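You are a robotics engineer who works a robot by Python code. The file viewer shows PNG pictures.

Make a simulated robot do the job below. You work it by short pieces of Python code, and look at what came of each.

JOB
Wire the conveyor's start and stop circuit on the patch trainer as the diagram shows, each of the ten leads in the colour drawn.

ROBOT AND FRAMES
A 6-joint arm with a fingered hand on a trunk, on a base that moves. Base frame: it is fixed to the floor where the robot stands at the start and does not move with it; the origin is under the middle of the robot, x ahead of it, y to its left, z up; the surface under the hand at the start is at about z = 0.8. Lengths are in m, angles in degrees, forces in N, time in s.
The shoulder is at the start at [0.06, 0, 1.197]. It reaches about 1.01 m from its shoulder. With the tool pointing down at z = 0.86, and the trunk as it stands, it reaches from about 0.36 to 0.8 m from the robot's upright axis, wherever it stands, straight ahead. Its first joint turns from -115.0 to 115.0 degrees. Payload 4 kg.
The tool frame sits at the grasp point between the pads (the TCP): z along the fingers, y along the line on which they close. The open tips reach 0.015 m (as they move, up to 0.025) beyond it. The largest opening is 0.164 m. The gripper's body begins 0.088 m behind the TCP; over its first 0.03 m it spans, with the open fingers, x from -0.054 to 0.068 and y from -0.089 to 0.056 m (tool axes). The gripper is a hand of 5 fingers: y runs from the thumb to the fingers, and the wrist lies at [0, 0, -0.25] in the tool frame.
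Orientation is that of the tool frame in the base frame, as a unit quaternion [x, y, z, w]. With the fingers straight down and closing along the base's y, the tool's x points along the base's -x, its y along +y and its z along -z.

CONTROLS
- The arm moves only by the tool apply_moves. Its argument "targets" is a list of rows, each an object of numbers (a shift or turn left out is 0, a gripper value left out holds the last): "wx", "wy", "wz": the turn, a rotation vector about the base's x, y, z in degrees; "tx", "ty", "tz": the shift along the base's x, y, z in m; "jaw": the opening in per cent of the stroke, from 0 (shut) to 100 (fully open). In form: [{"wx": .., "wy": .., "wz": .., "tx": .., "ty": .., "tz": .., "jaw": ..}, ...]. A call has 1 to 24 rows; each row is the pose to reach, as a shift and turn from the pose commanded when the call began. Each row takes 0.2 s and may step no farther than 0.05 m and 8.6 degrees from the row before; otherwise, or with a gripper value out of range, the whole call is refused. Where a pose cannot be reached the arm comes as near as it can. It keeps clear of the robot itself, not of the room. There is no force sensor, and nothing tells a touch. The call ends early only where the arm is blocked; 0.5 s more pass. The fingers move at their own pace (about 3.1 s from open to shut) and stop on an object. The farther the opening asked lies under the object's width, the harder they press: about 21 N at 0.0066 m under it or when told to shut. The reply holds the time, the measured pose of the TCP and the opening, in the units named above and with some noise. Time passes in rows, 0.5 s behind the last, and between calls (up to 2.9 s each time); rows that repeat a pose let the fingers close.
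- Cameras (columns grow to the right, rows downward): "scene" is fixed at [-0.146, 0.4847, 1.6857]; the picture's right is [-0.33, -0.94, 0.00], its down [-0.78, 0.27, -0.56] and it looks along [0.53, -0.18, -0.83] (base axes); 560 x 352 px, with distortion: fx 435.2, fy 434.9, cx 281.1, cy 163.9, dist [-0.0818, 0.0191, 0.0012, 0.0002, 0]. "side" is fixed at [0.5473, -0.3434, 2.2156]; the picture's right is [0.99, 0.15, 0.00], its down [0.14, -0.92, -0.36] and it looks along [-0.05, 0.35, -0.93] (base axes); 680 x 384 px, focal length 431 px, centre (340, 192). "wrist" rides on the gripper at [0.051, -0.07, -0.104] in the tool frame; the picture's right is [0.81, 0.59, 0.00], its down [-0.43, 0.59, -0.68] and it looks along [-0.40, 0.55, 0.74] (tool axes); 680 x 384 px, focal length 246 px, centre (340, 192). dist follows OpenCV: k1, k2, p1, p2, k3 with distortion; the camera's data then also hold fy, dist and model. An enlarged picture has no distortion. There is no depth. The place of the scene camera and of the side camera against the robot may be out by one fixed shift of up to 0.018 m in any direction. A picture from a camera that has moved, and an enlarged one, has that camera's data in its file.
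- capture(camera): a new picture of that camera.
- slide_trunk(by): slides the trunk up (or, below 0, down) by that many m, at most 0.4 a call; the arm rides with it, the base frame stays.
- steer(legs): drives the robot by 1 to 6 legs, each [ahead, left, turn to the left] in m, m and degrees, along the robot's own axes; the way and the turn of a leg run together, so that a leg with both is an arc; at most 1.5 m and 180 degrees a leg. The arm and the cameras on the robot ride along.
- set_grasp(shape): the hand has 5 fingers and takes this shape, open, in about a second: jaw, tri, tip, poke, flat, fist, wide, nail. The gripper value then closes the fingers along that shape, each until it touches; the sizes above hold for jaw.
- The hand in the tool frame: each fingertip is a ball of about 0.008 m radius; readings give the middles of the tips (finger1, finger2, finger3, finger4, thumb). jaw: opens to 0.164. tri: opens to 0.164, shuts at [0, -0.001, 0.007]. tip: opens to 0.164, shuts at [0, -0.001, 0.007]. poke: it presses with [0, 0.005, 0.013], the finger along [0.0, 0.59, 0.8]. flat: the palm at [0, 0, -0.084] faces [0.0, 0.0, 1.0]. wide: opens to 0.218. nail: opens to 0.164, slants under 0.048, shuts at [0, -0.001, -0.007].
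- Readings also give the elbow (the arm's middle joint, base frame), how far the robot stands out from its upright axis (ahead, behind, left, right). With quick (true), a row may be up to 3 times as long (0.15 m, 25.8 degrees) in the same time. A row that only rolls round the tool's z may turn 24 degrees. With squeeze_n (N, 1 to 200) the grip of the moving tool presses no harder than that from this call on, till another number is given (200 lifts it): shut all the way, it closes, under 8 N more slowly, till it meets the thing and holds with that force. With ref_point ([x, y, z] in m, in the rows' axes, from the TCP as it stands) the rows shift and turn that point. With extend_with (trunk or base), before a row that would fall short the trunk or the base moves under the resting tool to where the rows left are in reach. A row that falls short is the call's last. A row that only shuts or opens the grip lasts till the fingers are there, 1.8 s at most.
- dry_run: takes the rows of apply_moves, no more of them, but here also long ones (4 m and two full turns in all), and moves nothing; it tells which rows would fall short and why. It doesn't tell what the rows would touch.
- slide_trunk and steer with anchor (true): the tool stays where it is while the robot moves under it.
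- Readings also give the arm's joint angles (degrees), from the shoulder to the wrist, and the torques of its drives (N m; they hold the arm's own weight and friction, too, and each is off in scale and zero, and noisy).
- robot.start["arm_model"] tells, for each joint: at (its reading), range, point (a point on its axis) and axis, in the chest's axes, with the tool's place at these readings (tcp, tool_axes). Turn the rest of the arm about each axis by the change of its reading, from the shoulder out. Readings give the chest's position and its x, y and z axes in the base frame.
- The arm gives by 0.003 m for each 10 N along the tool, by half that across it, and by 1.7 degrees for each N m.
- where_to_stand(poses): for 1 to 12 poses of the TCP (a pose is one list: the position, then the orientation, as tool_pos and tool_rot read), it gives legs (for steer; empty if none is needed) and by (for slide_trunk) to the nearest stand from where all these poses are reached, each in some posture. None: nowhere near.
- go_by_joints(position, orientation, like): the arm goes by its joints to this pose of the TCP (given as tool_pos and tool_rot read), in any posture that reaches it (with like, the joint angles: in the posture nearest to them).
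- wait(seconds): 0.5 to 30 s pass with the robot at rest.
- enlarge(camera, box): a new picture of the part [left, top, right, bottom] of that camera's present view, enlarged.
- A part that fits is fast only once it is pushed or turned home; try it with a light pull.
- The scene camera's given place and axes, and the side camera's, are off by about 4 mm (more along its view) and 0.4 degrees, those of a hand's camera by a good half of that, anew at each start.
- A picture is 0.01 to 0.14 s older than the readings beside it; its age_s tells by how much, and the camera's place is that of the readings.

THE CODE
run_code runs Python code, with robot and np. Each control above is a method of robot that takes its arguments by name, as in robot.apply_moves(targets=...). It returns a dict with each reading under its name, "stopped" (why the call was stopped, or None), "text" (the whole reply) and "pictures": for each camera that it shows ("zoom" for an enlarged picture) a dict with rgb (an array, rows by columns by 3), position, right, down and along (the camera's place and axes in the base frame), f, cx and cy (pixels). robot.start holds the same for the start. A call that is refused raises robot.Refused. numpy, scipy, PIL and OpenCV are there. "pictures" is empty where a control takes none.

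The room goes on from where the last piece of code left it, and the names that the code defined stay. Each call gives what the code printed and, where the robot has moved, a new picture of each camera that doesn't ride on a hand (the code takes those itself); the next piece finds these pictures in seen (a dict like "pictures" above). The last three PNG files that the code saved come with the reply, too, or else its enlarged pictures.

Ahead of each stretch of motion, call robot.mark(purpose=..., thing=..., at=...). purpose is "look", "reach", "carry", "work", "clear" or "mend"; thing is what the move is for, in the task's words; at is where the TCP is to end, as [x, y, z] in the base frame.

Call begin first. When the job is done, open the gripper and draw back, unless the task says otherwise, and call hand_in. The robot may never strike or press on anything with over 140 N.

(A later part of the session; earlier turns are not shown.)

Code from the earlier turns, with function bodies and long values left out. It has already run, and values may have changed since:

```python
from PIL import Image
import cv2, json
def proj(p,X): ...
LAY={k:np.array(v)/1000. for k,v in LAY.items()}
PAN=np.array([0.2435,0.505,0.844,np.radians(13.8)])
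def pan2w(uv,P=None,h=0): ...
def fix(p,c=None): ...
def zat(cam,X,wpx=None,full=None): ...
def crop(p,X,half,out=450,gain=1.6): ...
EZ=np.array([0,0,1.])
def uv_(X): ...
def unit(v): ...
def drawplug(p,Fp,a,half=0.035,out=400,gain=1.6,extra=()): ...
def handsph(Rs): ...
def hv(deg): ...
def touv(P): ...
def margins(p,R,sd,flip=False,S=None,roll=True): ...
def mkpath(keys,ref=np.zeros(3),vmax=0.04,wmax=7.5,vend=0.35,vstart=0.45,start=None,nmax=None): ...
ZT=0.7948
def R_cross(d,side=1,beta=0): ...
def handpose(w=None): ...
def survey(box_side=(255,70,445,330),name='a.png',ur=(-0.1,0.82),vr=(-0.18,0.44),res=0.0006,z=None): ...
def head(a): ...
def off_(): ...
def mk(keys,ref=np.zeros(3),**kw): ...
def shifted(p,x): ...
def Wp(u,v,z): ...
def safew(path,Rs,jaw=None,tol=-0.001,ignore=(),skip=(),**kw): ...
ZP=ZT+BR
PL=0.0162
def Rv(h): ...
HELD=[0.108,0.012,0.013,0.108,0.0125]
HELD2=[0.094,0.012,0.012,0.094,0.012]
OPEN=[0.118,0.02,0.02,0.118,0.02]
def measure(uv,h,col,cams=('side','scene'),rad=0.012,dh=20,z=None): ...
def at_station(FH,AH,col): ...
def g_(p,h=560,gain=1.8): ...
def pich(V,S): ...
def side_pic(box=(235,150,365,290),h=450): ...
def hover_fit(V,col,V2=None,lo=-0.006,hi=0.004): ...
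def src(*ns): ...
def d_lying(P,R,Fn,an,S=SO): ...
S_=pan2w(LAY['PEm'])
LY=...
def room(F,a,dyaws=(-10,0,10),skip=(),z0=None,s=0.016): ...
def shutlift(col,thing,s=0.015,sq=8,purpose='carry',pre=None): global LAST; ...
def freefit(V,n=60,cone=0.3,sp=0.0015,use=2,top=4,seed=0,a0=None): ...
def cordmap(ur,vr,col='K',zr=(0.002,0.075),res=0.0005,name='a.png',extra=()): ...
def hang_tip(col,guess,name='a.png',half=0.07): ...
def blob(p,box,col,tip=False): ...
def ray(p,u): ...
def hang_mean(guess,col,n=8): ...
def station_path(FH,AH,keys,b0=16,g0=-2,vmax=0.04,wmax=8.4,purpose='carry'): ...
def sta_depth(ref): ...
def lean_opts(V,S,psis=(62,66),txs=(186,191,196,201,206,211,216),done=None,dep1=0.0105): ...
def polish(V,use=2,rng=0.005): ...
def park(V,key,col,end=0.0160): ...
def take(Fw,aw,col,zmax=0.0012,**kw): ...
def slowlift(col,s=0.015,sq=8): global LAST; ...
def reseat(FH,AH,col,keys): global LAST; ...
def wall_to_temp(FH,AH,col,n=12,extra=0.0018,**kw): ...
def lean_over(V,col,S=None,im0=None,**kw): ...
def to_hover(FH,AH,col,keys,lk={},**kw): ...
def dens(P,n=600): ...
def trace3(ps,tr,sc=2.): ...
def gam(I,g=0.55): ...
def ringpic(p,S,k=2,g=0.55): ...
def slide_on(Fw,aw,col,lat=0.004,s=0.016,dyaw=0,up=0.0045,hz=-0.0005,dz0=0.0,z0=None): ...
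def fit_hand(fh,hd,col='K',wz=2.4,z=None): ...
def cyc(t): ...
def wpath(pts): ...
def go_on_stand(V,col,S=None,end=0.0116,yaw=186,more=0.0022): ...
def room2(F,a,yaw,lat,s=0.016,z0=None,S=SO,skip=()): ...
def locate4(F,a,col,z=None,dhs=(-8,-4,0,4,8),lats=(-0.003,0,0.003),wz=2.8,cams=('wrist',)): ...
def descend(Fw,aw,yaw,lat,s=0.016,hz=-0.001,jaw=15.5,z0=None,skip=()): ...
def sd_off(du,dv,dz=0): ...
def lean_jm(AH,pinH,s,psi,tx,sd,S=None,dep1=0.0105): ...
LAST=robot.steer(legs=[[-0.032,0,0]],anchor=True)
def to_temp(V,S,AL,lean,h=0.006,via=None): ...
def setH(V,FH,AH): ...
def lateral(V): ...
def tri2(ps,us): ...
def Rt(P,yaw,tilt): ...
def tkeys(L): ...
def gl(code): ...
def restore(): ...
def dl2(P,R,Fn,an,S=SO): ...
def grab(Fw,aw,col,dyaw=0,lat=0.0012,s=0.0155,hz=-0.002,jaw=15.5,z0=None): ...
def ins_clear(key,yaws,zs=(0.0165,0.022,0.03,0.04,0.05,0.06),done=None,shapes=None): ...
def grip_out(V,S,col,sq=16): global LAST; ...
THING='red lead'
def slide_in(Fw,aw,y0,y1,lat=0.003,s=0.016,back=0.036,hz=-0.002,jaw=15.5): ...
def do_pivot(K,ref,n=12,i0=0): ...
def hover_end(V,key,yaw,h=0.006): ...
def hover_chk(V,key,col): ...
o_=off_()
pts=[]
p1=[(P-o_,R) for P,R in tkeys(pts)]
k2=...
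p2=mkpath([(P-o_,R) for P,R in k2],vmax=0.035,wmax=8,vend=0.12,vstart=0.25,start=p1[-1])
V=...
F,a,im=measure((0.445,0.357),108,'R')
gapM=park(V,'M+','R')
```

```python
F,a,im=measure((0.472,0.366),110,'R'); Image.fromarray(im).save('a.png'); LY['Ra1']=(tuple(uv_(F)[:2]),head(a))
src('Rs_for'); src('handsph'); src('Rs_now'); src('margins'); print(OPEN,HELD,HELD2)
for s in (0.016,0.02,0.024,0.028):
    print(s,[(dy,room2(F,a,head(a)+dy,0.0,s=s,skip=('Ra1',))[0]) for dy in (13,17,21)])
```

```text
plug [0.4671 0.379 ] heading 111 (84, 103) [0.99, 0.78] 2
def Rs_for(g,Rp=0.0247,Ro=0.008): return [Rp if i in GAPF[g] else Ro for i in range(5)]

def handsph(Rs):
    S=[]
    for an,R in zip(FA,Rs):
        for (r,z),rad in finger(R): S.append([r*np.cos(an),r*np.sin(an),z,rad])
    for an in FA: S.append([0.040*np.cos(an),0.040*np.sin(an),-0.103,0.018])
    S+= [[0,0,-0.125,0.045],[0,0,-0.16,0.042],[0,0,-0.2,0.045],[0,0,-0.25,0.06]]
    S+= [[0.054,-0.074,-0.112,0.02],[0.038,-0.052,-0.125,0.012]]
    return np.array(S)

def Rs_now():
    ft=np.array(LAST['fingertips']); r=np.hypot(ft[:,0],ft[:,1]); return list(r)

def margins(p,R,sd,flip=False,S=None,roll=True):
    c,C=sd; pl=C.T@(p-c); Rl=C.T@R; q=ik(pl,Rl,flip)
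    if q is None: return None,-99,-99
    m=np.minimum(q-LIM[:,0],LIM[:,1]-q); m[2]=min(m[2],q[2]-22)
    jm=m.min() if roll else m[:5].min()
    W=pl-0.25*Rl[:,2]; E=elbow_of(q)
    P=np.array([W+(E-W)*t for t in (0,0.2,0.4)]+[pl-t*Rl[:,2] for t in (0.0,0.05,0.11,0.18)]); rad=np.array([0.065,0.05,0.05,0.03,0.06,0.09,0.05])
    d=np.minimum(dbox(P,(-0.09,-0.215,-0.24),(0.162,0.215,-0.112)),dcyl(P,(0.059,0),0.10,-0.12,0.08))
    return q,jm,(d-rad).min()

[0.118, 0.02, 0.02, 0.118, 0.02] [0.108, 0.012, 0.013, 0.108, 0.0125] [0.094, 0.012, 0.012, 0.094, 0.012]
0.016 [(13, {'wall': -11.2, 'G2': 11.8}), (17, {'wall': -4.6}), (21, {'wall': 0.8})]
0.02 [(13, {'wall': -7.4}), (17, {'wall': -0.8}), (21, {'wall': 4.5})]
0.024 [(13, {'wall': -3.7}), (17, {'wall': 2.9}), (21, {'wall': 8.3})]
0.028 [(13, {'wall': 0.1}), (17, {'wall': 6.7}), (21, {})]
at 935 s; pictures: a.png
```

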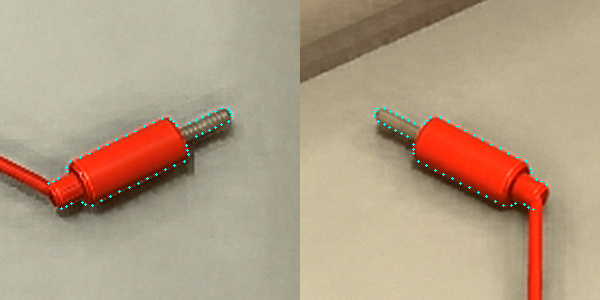

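```python
def Rs_jaw(j):
    d=(j-15.5)*0.00164; return [0.118+1.15*d,0.0205+d/2,0.0205+d/2,0.118+1.15*d,0.0205+d/2]
sdn=sd_off(0.0,0.065)
for j in (15.5,17,18.5):
    S=handsph(Rs_jaw(j))
    for dy in (18,21,24,27):
        best=None
        for lat in np.arange(-0.003,0.008,0.0005):
            Rp=Rv(head(a)+dy); P0=F-0.0195*a+lat*Rp[:,1]; P0[2]=ZT
            c=min(d_lying(P0+h*EZ,Rp,F,a,S) for h in (0,0.002,0.004))
            if best is None or c>best[0]: best=(c,lat,P0,Rp)
        c,lat,P0,Rp=best; m=margins(P0-off_(),Rp,sdn)
        print(j,dy,'plug %.1f lat %.1f'%(c*1000,lat*1000),room2(F,a,head(a)+dy,lat,s=0.0195,S=S,skip=('Ra1',))[0],None if m[0] is None else np.round(m[0]))
```

```text
15.5 18 plug 2.0 lat 4.5 {'wall': -2.4} [18. 87. 26.  0. 67. 33.]
15.5 21 plug 1.5 lat 5.0 {'wall': 0.4} [18. 88. 26.  0. 67. 30.]
15.5 24 plug 0.6 lat 5.5 {'wall': -0.8} [18. 88. 25.  0. 67. 27.]
15.5 27 plug 0.0 lat 5.5 {'wall': -1.4} [18. 88. 25.  0. 67. 25.]
17 18 plug 3.0 lat 5.0 {'wall': -2.7} [18. 87. 26.  0. 67. 33.]
17 21 plug 2.4 lat 5.0 {'wall': -0.4} [18. 88. 26.  0. 67. 30.]
17 24 plug 1.8 lat 5.5 {'wall': -1.6} [18. 88. 25.  0. 67. 27.]
17 27 plug 0.9 lat 5.5 {'wall': -2.3} [18. 88. 25.  0. 67. 25.]
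18.5 18 plug 4.2 lat 5.0 {'wall': -2.7} [18. 87. 26.  0. 67. 33.]
18.5 21 plug 3.3 lat 5.5 {'wall': -1.6} [18. 88. 25.  0. 67. 30.]
18.5 24 plug 2.8 lat 5.5 {'wall': -2.4} [18. 88. 25.  0. 67. 27.]
18.5 27 plug 2.0 lat 6.0 {'wall': -3.5} [18. 88. 24.  0. 68. 24.]
at 935 s; pictures: none, as the robot has not moved
```

```python
BASE0=list(LAST['robot x, y, heading']); print(BASE0)
keys=[(Wp(0.382,0.052,PAN[2]+0.125),Rv(196)),(Wp(0.42,0.15,PAN[2]+0.135),Rv(165)),(Wp(0.478,0.275,ZT+0.085),Rv(128))]
robot.mark(purpose='reach',thing=THING+': its loose plug',at=list(map(float,Wp(0.481,0.353,ZT+0.002))))
if safew(mk(keys,vmax=0.045,wmax=8.4,vend=0.3),OPEN,jaw=15.5):
    LAST=robot.steer(legs=[[0.06,0,0]]); print(LAST['stopped'],LAST['clock'],LAST['robot x, y, heading'],np.round(uv_(handpose()[0]),3))
    Fw,aw=locate4(F,a,'R',dhs=(-4,0,4),lats=(-0.004,0,0.004))
    w=robot.capture(camera='wrist')['pictures']['wrist']; Image.fromarray(gam(w['rgb'],0.8)).resize((1360,768)).save('b.png')
```

```text
[-0.1471, 0.162, 13.3]
rows 12 joint margin 18 chest 0.218 step 9 min q5 37 end [18. 69. 48.  0. 63. 33.] {}
t 938.1 err mm [ 1.5 -4.1  2.7] deg 0.47 width 0.0259 q [18.6, 68.5, 0.0, 48.5, 0.2, 63.3, 33.3]
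None 939.5 [-0.0912, 0.1742, 13.7] [0.483 0.333 0.883]
[0.4696 0.3805] heading 110 (39, 46) 5.0 in hand [45.7 19.3 80.5] [ 0.95  0.3  -0.  ]
at 939 s; pictures: scene, side, a.png, b.png
```

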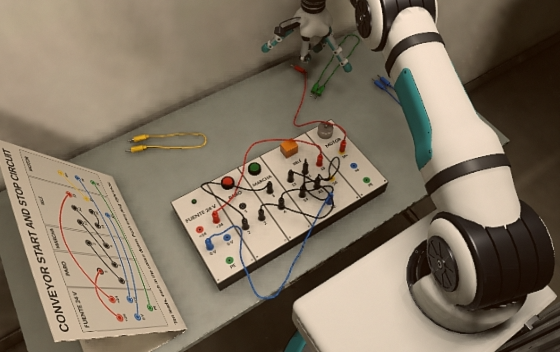

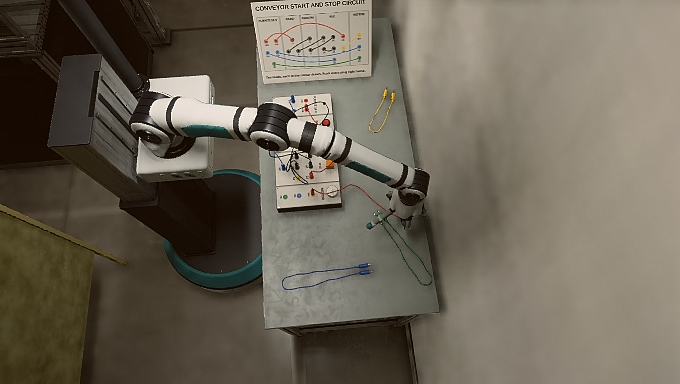

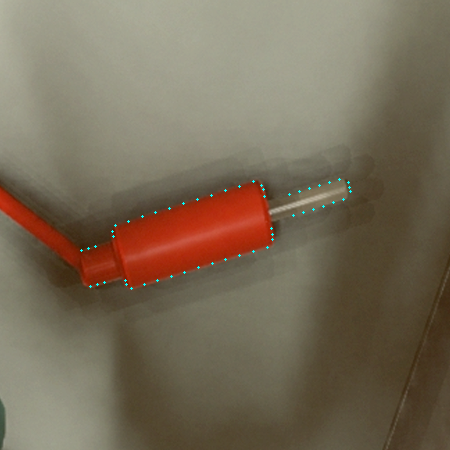

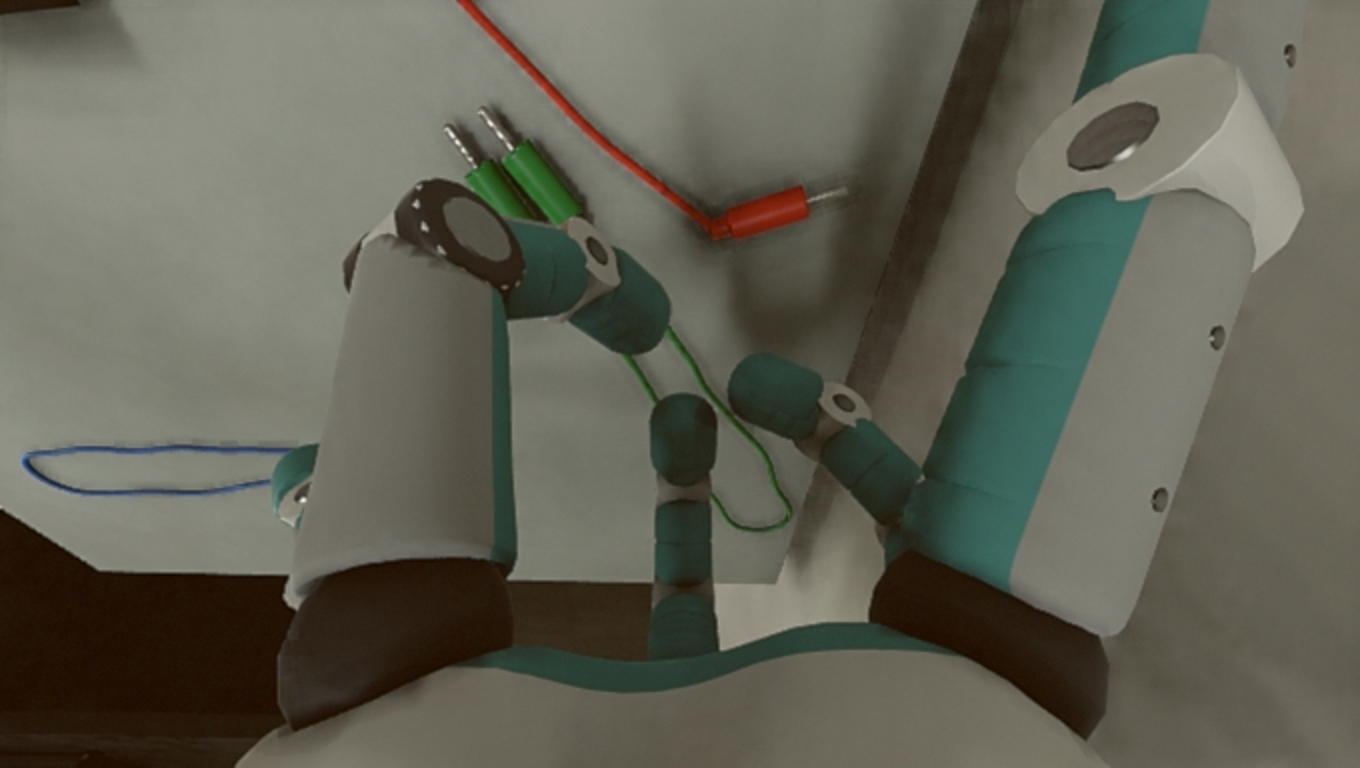

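```python
n_=hv(head(aw)+90); y0=head(aw)+17
def PP(s,t,z): P=Fw-s*aw+t*n_; P[2]=ZT+z; return P
keys=[(PP(0.033,-0.003,0.03),Rv(y0)),(PP(0.031,-0.003,0.012),Rv(y0)),(PP(0.031,-0.002,0.003),Rv(y0)),(PP(0.031,0.012,0.0025),Rv(y0)),(PP(0.029,0.04,0.0025),Rv(y0-1)),(PP(0.021,0.066,0.0025),Rv(y0-3)),(PP(0.0155,0.08,0.001),Rv(y0-4))]
path=mk(keys,vmax=0.011,wmax=5,vend=0.25); o_=off_()
print({k:round(min(d_lying(p+o_,R,Wp(*LY[k][0],ZP),hv(LY[k][1])) for p,R in path)*1000) for k in ('G1','G2')})
robot.mark(purpose='reach',thing=THING+': roll its plug off the wall into the fingers',at=list(map(float,keys[-1][0])))
tq=LAST['joint torques']
if safew(path,OPEN,jaw=15.5,tol=0.002,ignore=('table',)):
    ph,R=handpose(); print('hand over surface %.1f'%((ph[2]-ZT)*1000),tq[1:4],LAST['joint torques'][1:4])
    Fn,an=locate4(Fw+0.08*n_,hv(head(aw)+5),'R',dhs=(-12,-6,0,6,12),lats=(-0.003,0,0.003))
    w=robot.capture(camera='wrist')['pictures']['wrist']; Image.fromarray(gam(w['rgb'],0.8)).resize((1360,768)).save('b.png')
```

```text
{'G1': 29, 'G2': 16}
rows 18 joint margin 9 chest 0.398 step 5 min q5 54 end [12. 75. 51.  0. 54. 44.] {'wall': 6, 'table': -3}
t 943.3 err mm [-2.1  1.1  1. ] deg 0.13 width 0.0265 q [11.9, 73.8, 0.0, 51.7, 0.0, 54.4, 44.5]
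hand over surface 1.0 [-30.64, -1.18, -7.43] [-28.74, -1.16, -6.35]
[0.3878 0.3566] heading 130 (29, 31) 2.3 in hand [21.8  2.2 -5.5] [ 0.99 -0.11 -0.  ]
at 943 s; pictures: scene, side, a.png, b.png
```

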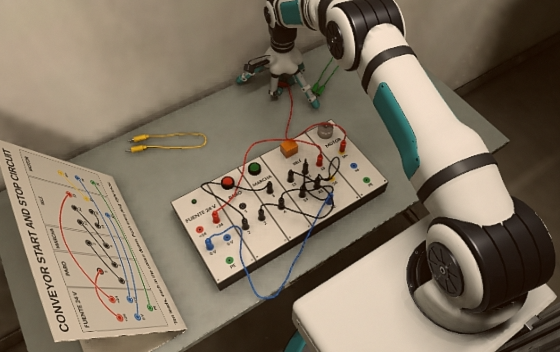

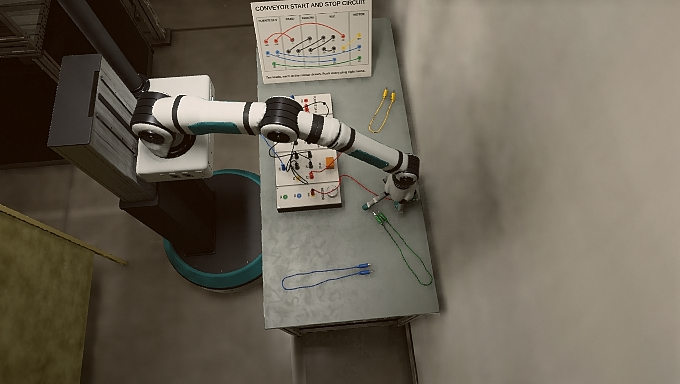

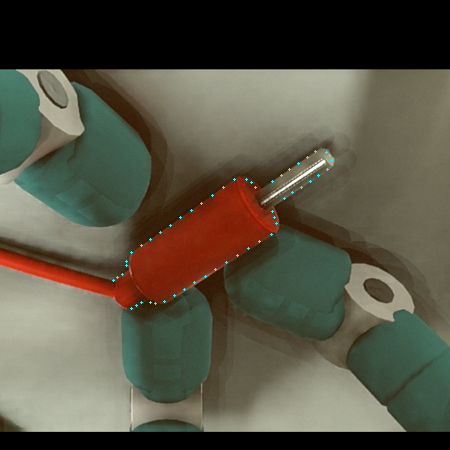

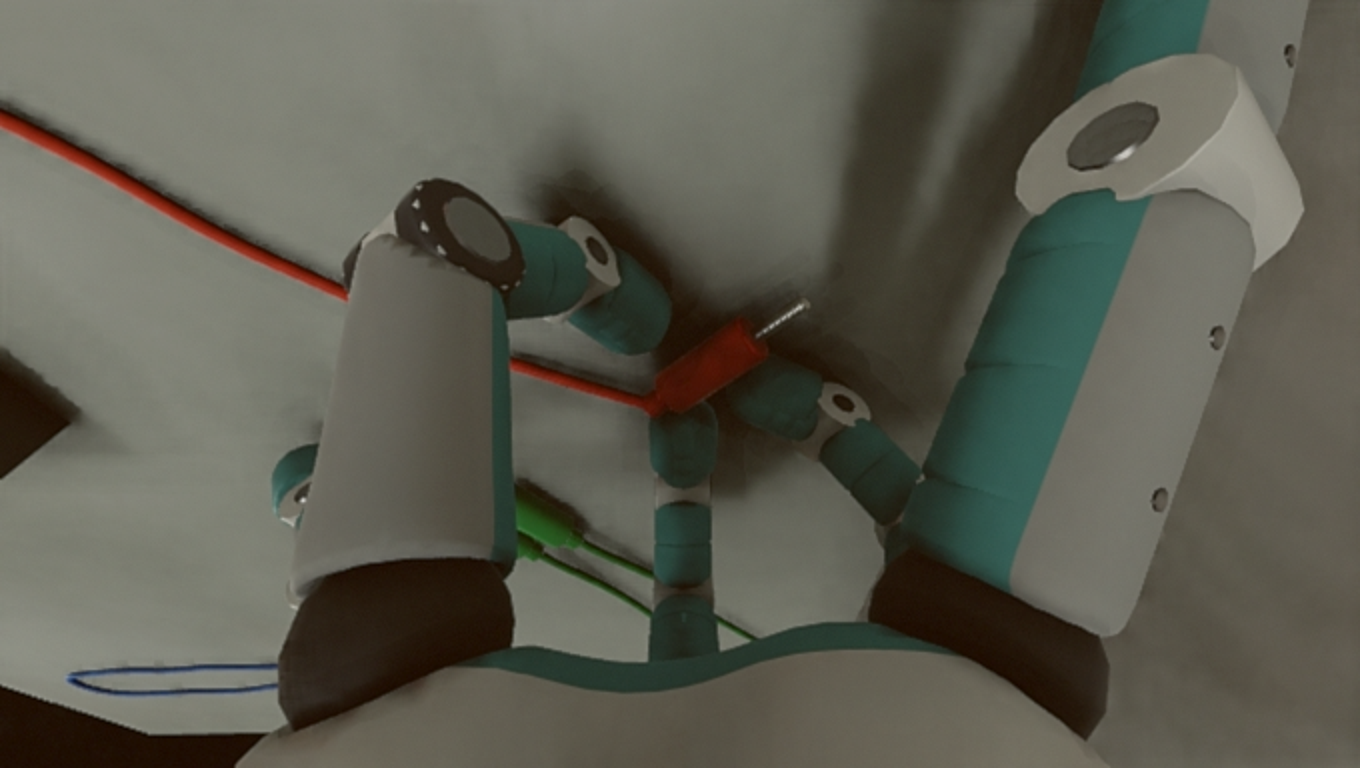

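```python
ph,R=handpose(); f2p=np.array([0.0116,0.0169,0]); R1=Rv(head(an)+9); Rm=Rv(head(an)+6)
P0=Fn-0.0152*an+0.0008*R1[:,1]; P0[2]=ZT-0.0003
Pm=ph+R@f2p-Rm@f2p+0.0008*Rm[:,1]+0.001*an; Pm[2]=ZT+0.0012
robot.mark(purpose='reach',thing=THING,at=list(map(float,P0)))
if safew(mk([(Pm,Rm),(P0-0.002*an+0.001*EZ,R1),(P0,R1)],vmax=0.005,wmax=5,vend=0.4,vstart=0.6),OPEN,jaw=15.5,ignore=('table',)):
    ph,R=handpose(); print('hand over surface %.1f'%((ph[2]-ZT)*1000),LAST['joint torques'][1:4])
    Fn,an=locate4(Fn,an,'R',dhs=(-6,0,6),lats=(-0.003,0,0.003))
```

```text
rows 6 joint margin 25 chest 0.398 step 5 min q5 54 end [12. 77. 47.  0. 56. 29.] {'wall': 18, 'table': -5}
t 945.0 err mm [-0.1 -0.4  1. ] deg 0.26 width 0.0256 q [11.9, 75.5, 0.0, 48.6, 0.1, 55.6, 28.8]
hand over surface 0.1 [-27.66, -1.61, -6.1]
[0.3872 0.358 ] heading 130 (50, 53) 6.4 in hand [17.6  0.7 -6.3] [0.99 0.15 0.  ]
at 945 s; pictures: scene, side, a.png
```

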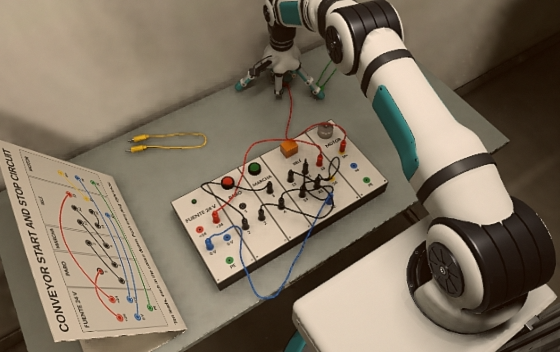

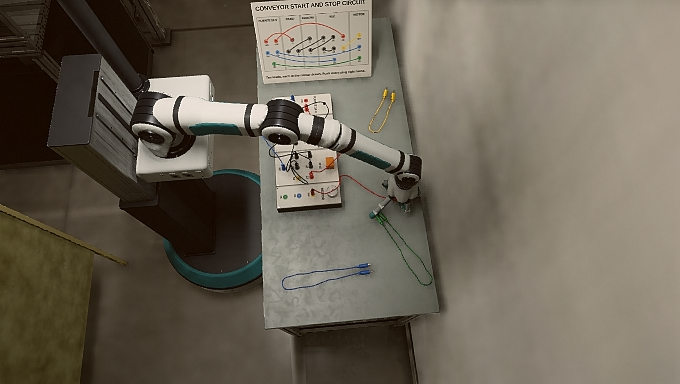

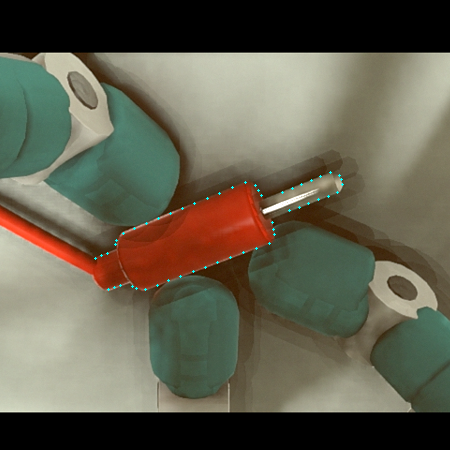

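```python
ph,R=handpose(); tips=np.array(LAST['fingertips'])@R.T+ph; print(np.round(touv(tips),4))
X=tips[3]; ims=[g_(zat(c,X,60),450,1.3) for c in ('side','scene')]; Image.fromarray(np.hstack(ims)).save('a.png')
```

```text
[[0.2899 0.3927 0.8067]
 [0.4027 0.3669 0.8043]
 [0.4199 0.3503 0.8035]
 [0.4608 0.2447 0.8058]
 [0.3873 0.3307 0.8034]]
at 945 s; pictures: a.png
```

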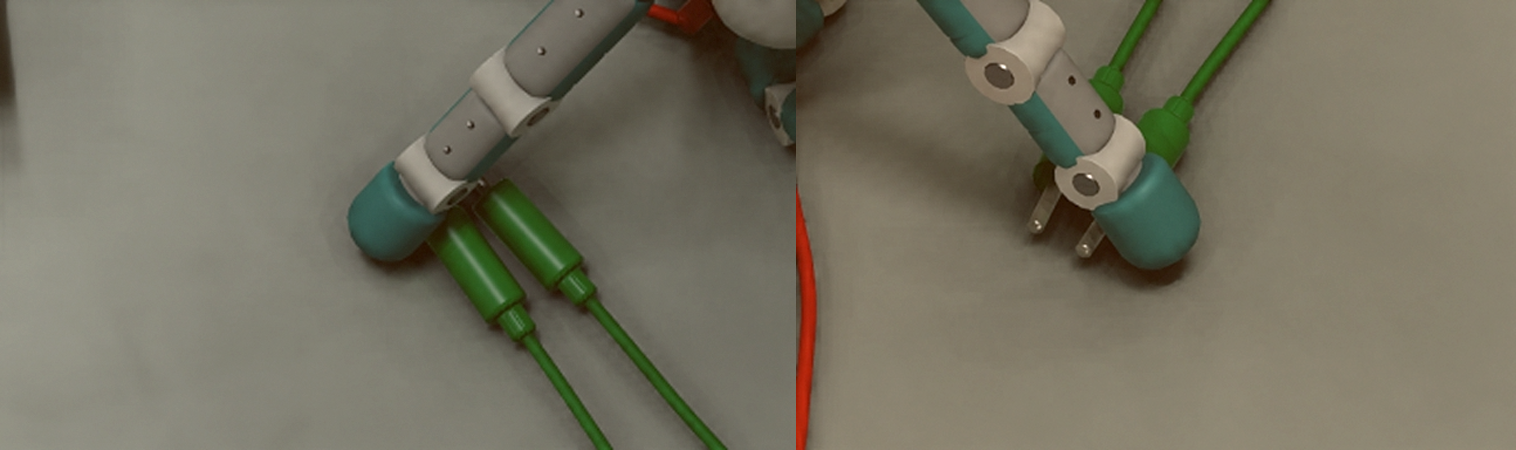

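```python
FH,AH,im=shutlift('R',THING,0.0172); Image.fromarray(gam(im,0.8)).save('a.png')
```

```text
shut 0.0135 945.8
lifted tips R [99.  13.2 13.8 98.1 14.8] z [ 2.5 -7.7 -6.9  2.8 -8. ] az [ -18.   53.  125. -162.  -92.] tq [-0.03, -29.73, -0.7, -7.05, 0.09, -0.03, 0.1]
0.0131
front [17.1 -1.5 -8.5] axis [ 0.997 -0.03  -0.067] psi -4 (44, 45) ['T s=17.0 d=13.8', 'f2 s=9.6 d=11.8', 'f3 s=25.4 d=12.0'] off chord 0.3 | tip [0.3709 0.3648] -9.4 over panel tilt 94.0
at 947 s; pictures: scene, side, a.png
```

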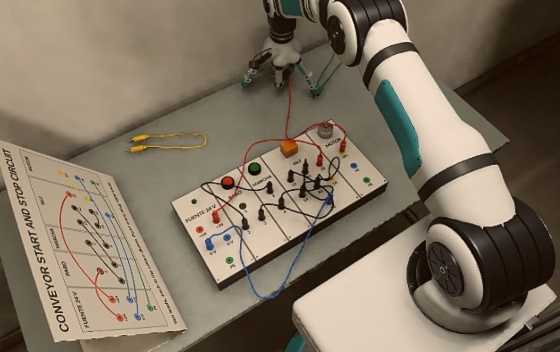

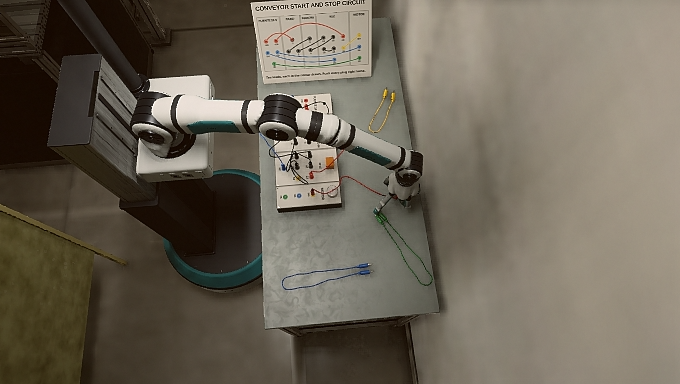

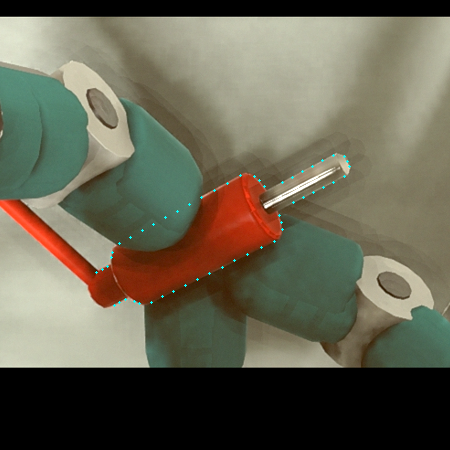

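```python
keys=[(Wp(0.42,0.335,ZT+0.08),Rv(143)),(Wp(0.49,0.29,ZT+0.125),R_cross(hv(156),1,3))]
robot.mark(purpose='carry',thing=THING,at=list(map(float,Wp(0.45,-0.0675,PAN[2]+0.004))))
if safew(mk(keys,vmax=0.04,wmax=8,vend=0.3),HELD2,jaw=0,squeeze_n=8):
    LAST=robot.steer(legs=[[-0.064,0,0]]); print(LAST['stopped'],LAST['clock'],LAST['robot x, y, heading'],np.round(uv_(np.r_[LAST['robot x, y, heading'][:2],0]),4),LAST['gripper_width'])
    path,K,ref=station_path(FH,AH,[(0.525,0.11,ZT+0.125,172,5),(0.53,-0.01,ZT+0.11,181,8),(0.508,-0.06,0.88,182,10)])
    if safew(path,HELD2,jaw=0,squeeze_n=8):
        FH,AH,im,x=at_station(FH,AH,'R'); Image.fromarray(gam(im,0.8)).save('b.png'); Image.fromarray(side_pic((235,150,400,290),600)).save('a.png')
```

```text
rows 6 joint margin 22 chest 0.384 step 6 min q5 57 end [19. 57. 65. -3. 58.  6.] {'wall': 27, 'table': 29}
t 948.9 err mm [-1.2 -1.2  3.1] deg 0.05 width 0.013 q [19.4, 56.6, 0.0, 65.0, -3.3, 58.6, 6.1]
None 950.5 [-0.1486, 0.1584, 13.6] [ 0.2519 -0.4715  0.    ] 0.0126
rows 12 joint margin 15 chest 0.146 step 32 min q5 14 end [ 22.  35. 132. -72.  15.  48.] {'panel': 6, 'table': 1}
t 953.5 err mm [-0.9 -2.5 -0.2] deg 0.24 width 0.0125 q [22.2, 34.0, 0.0, 132.5, -69.2, 15.1, 45.5]
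front [16.5 -1.3 -7. ] axis [ 0.999 -0.002 -0.035] psi -2 (36, 39) ['T s=16.8 d=13.7', 'f2 s=9.4 d=11.8', 'f3 s=24.0 d=12.2'] off chord 1.7 | tip [ 0.4244 -0.0681] -6.1 over panel tilt 75.8
no sockets seen
tip [ 0.4244 -0.0681] 6.1 under the top
at 953 s; pictures: scene, side, b.png, a.png
```

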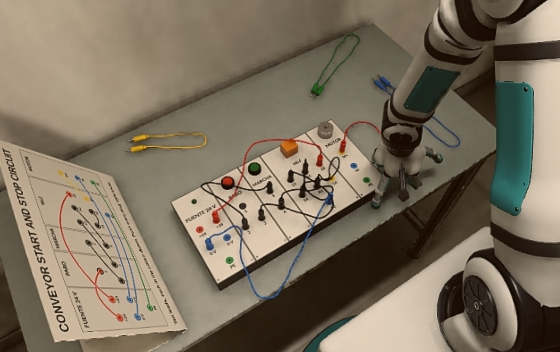

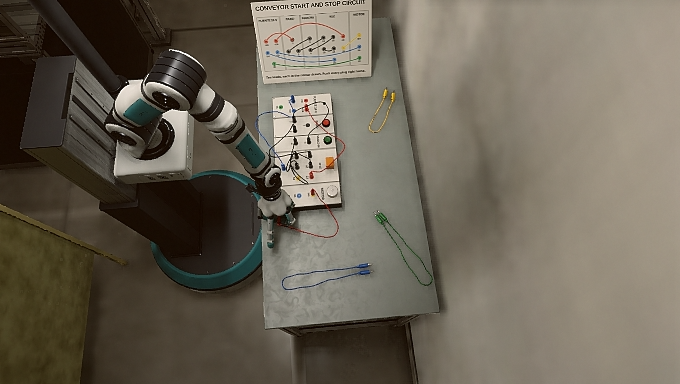

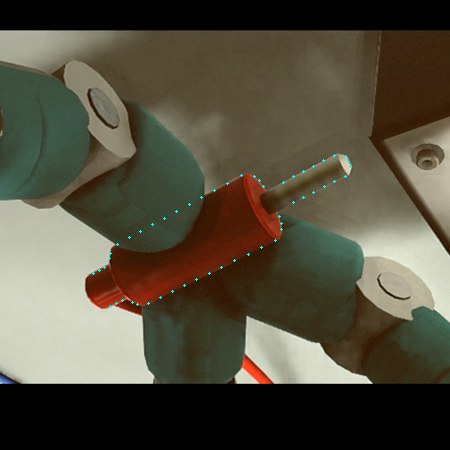

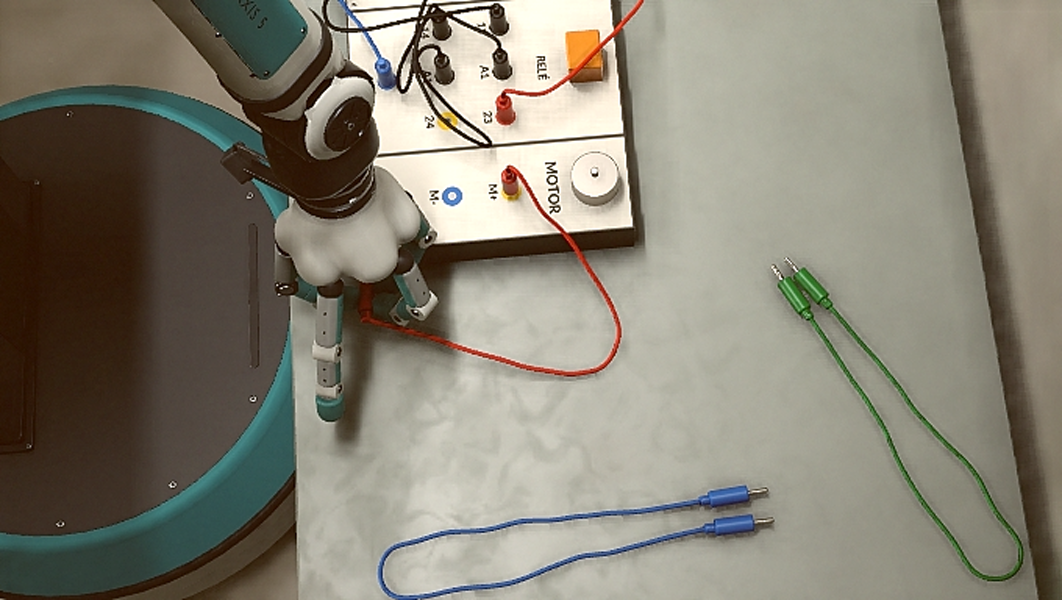

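```python
V=wall_to_temp(FH,AH,'R')
```

```text
rows 10 joint margin 14 chest 0.149 step 9 min q5 14 end [ 24.  31. 131. -21.  15.  -5.] {'panel': 1, 'table': 1}
t 956.0 err mm [0.7 2.9 1.8] deg 0.49 width 0.0108 q [24.5, 30.2, 0.0, 131.8, -18.5, 15.3, -6.9]
wrist tied to ['PEm'] shift [-0.8 -1.2 -0.8] [-0.01  0.01 -0.01] rms 0.0
front [ 6.8 -2.   2.9] axis [ 0.591 -0.037  0.806] psi 54 (20, 20) ['T s=12.8 d=10.2', 'f2 s=9.9 d=12.6', 'f3 s=17.8 d=13.2'] off chord -1.4 | tip [ 0.4162 -0.0698] -4.2 over panel tilt 30.4
2.9 psi 69 tool x 201 jm 4 {'panel': 4, 'table': 5}
2.8 psi 69 tool x 197 jm 5 {'panel': 4, 'table': 5}
rows 9 joint margin 4 chest 0.109 step 30 min q5 11 end [   9.   28.  143. -117.   19.   84.] {'panel': 9, 'table': 21}
t 958.3 err mm [-1.3  0.  -1.2] deg 0.19 width 0.0108 q [8.6, 27.3, 0.0, 143.3, -116.4, 19.3, 83.7]
wrist tied to ['PEm'] shift [-0.5 -0.9 -0.5] [-0.01  0.01 -0.01] rms 0.0
front [ 6.2 -1.9  3.6] axis [ 0.566 -0.032  0.823] psi 55 (27, 31) ['T s=13.0 d=10.5', 'f2 s=10.3 d=12.9', 'f3 s=17.8 d=11.9'] off chord -1.0 | tip [ 0.3744 -0.0535] 3.9 over panel tilt 11.0
front [ 6.  -1.6  4.1] axis [0.527 0.011 0.85 ] psi 58 ((51, 59), 'axial 0.2 (5.5)') ['T s=13.8 d=10.2', 'f2 s=10.5 d=12.9', 'f3 s=17.4 d=12.5'] off chord -1.3 | tip [ 0.3749 -0.0521] 3.5 over panel tilt 10.0
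at 958 s; pictures: scene, side, a.png
```

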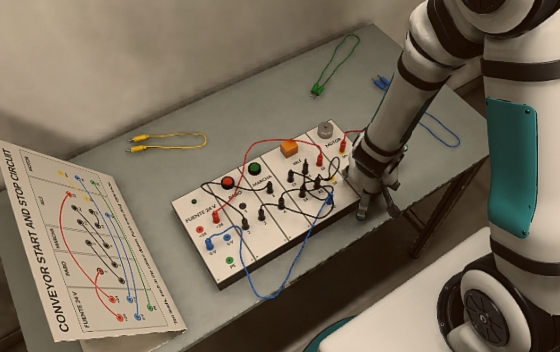

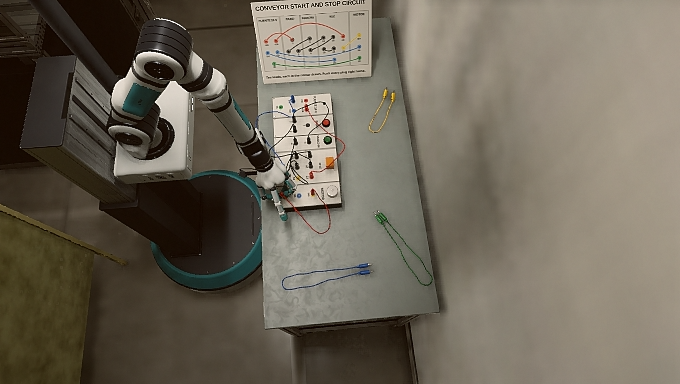

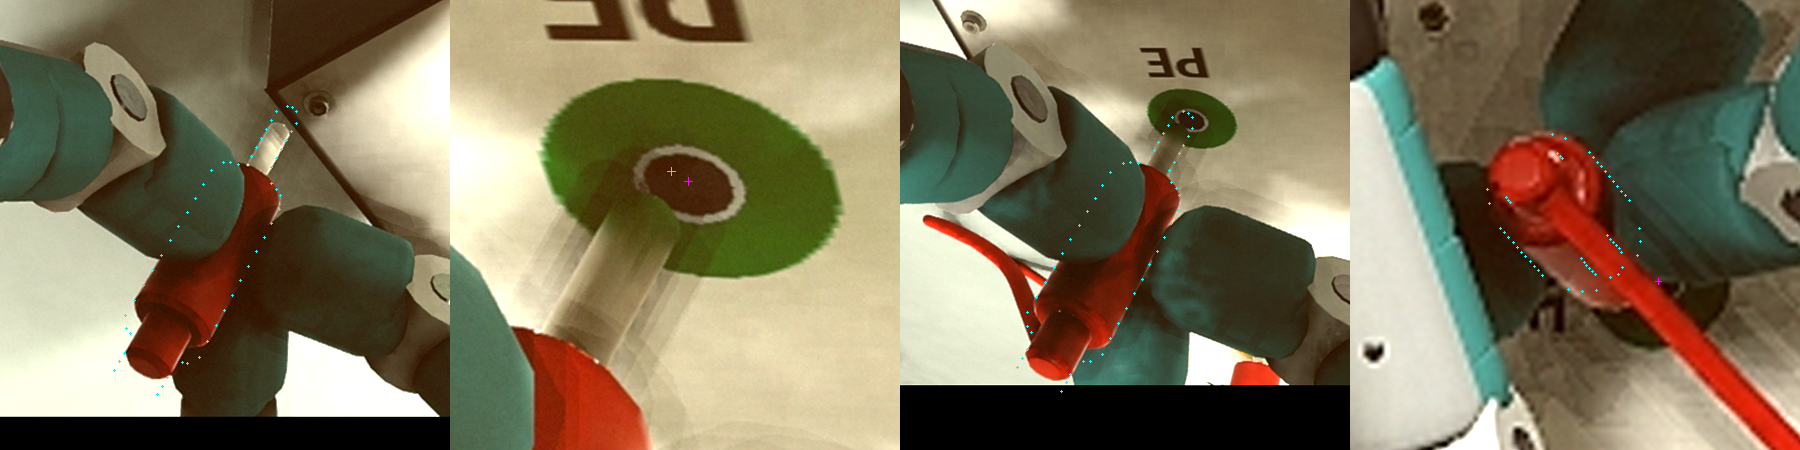

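```python
V2=freefit(V,n=80,cone=0.35,sp=0.002,top=6)
Image.fromarray(np.hstack([gam(drawplug(V2['L'][0],V2['F'],V2['a'],0.036,700,2.0),0.8),drawplug(V2['L'][1],V2['F'],V2['a'],0.025,700,2.0,extra=[S_])])).save('a.png')
print(np.round(np.array(LAST['fingertips'])*1000,1))
```

```text
front [ 5.9 -1.7  3.8] axis [0.513 0.017 0.858] psi 59 (55, 62) ['T s=13.5 d=10.0', 'f2 s=10.2 d=12.9', 'f3 s=17.0 d=12.7'] off chord -1.5 | tip [ 0.3752 -0.0519] 3.8 over panel tilt 9.5
front [ 6.  -1.7  3.5] axis [0.525 0.012 0.851] psi 58 (54, 60) ['T s=13.3 d=10.0', 'f2 s=10.0 d=12.8', 'f3 s=16.9 d=12.7'] off chord -1.6 | tip [ 0.3748 -0.0523] 4.1 over panel tilt 9.9
front [ 6.  -1.6  4. ] axis [0.516 0.017 0.857] psi 59 (54, 60) ['T s=13.7 d=10.1', 'f2 s=10.4 d=12.9', 'f3 s=17.2 d=12.7'] off chord -1.5 | tip [ 0.3751 -0.0519] 3.6 over panel tilt 9.6
front [ 6.2 -1.8  3.5] axis [0.528 0.011 0.849] psi 58 (54, 61) ['T s=13.3 d=10.0', 'f2 s=10.0 d=12.8', 'f3 s=17.0 d=12.8'] off chord -1.7 | tip [ 0.3746 -0.0525] 4.0 over panel tilt 10.0
front [ 6.  -1.6  3.9] axis [0.517 0.018 0.856] psi 59 (53, 60) ['T s=13.8 d=10.1', 'f2 s=10.4 d=12.9', 'f3 s=17.2 d=12.7'] off chord -1.5 | tip [ 0.375  -0.0519] 3.6 over panel tilt 9.8
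front [ 5.9 -1.6  4.1] axis [0.51  0.019 0.86 ] psi 59 (51, 59) ['T s=13.8 d=10.1', 'f2 s=10.5 d=12.9', 'f3 s=17.2 d=12.7'] off chord -1.4 | tip [ 0.3752 -0.0517] 3.6 over panel tilt 9.5
[[ 89.2 -28.8   5. ]
 [  6.8   8.8  -8.9]
 [ -6.7  10.   -8.7]
 [-88.9 -29.    5.2]
 [ -0.3 -11.9  -8.1]]
at 958 s; pictures: a.png
```

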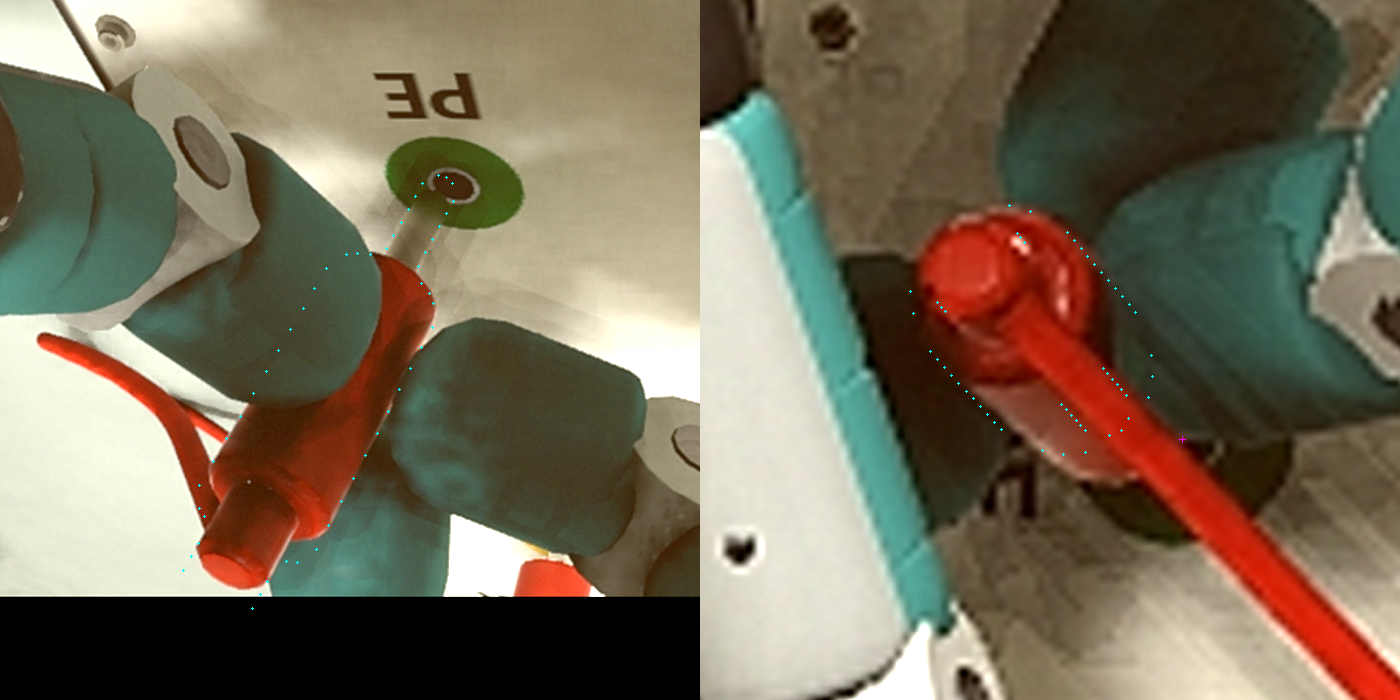

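```python
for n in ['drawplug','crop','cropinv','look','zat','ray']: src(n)
def gridpic(p,X,half,out=700,g=0.8,step=50):
    im,M=crop(p,X,half,out,2.0); im=np.ascontiguousarray(gam(im,g))
    for x in range(0,out,step):
        for y in range(0,out,step): cv2.circle(im,(x,y),1,(0,255,255),-1)
    for x in range(0,out,100): cv2.putText(im,str(x),(x+2,12),0,0.4,(255,255,0),1); cv2.putText(im,str(x),(2,x+12),0,0.4,(255,255,0),1)
    return im,M
x=V['x']; Xt=V['F']+0.008*V['a']; Xb=V['F']-0.032*V['a']
pT=shifted(zat('wrist',Xt,100),x); pB=shifted(zat('wrist',Xb,140),x); pS=fix(zat('side',V['F']-0.015*V['a'],40))
(i1,M1),(i2,M2),(i3,M3)=gridpic(pT,Xt,0.013,600),gridpic(pB,Xb,0.013,600),gridpic(pS,V['F']-0.012*V['a'],0.022,600)
Image.fromarray(np.hstack([i1,i2,i3])).save('a.png')
```

```text
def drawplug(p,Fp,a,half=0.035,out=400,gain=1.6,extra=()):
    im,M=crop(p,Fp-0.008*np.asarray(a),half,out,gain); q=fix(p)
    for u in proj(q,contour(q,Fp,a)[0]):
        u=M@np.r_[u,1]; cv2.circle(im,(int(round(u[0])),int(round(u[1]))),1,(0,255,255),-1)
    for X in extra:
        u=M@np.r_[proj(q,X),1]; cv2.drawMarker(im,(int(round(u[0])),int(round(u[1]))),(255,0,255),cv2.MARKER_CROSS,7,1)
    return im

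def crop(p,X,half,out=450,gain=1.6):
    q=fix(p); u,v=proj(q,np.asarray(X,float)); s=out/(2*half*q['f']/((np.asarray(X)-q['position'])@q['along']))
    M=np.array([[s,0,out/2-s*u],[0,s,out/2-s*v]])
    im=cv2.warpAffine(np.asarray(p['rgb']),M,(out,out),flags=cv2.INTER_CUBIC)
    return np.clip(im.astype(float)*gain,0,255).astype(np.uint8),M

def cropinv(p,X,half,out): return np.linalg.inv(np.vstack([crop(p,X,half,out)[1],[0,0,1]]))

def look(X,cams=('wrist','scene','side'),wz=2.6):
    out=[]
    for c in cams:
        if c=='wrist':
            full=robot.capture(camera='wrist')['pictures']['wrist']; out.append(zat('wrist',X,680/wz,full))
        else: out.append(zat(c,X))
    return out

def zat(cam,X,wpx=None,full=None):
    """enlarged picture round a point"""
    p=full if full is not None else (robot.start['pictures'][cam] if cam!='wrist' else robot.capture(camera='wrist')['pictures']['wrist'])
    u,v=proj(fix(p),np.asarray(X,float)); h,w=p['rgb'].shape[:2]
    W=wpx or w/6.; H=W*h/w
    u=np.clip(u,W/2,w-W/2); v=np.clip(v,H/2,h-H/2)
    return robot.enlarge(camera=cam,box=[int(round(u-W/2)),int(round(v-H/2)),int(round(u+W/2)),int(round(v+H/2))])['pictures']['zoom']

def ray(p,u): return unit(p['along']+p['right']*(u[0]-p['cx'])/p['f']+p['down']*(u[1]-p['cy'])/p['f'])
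at 958 s; pictures: a.png
```

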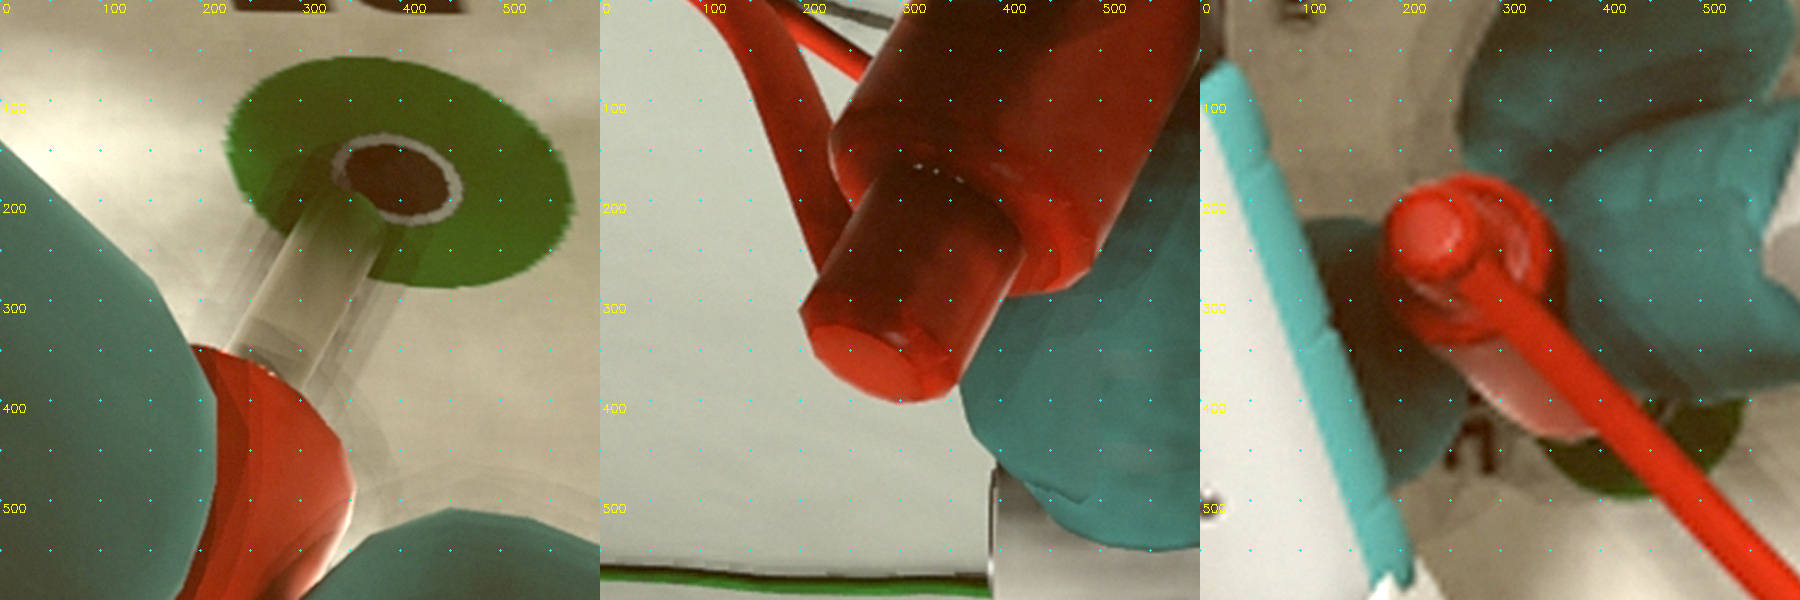

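```python
inv=lambda M,u:(np.linalg.inv(np.vstack([M,[0,0,1]]))@np.r_[u,1])[:2]
print('socket in side crop',M3@np.r_[proj(pS,S_),1],'in wrist crop',M1@np.r_[proj(pT,S_),1])
dS=M3@np.r_[proj(pS,S_),1]-np.array([440,390])
uB,uS,uT=inv(M2,(268,362)),inv(M3,np.array([226,226])+dS),inv(M1,(350,212))
B=tri2([pB,pS],[uB,uS]); print('residual px',proj(pB,B)-uB,proj(pS,B)-uS)
d_=ray(pT,uT); o_=pT['position']; b=(B-o_)@d_; T=o_+d_*(b+np.sqrt(0.0542**2-(np.linalg.norm(B-o_)**2-b*b))); a_=unit(T-B); F_=T-PL*a_
V3=setH(V,V['R'].T@(F_-V['ph']),V['R'].T@a_)
Image.fromarray(np.hstack([gam(drawplug(V3['L'][0],V3['F'],V3['a'],0.036,700,2.0),0.8),drawplug(V3['L'][1],V3['F'],V3['a'],0.025,700,2.0,extra=[S_])])).save('a.png')
```

```text
socket in side crop [434.6084 394.4847] in wrist crop [396.2079 176.4924]
residual px [-1.5528 -1.0811] [ 0.4319 -0.8409]
front [4.2 0.7 7.3] axis [0.413 0.102 0.905] psi 65 (51, 59) ['T s=17.1 d=11.1', 'f2 s=12.8 d=13.1', 'f3 s=18.1 d=11.7'] off chord -0.4 | tip [ 0.3779 -0.0464] 1.6 over panel tilt 11.7
at 958 s; pictures: a.png
```

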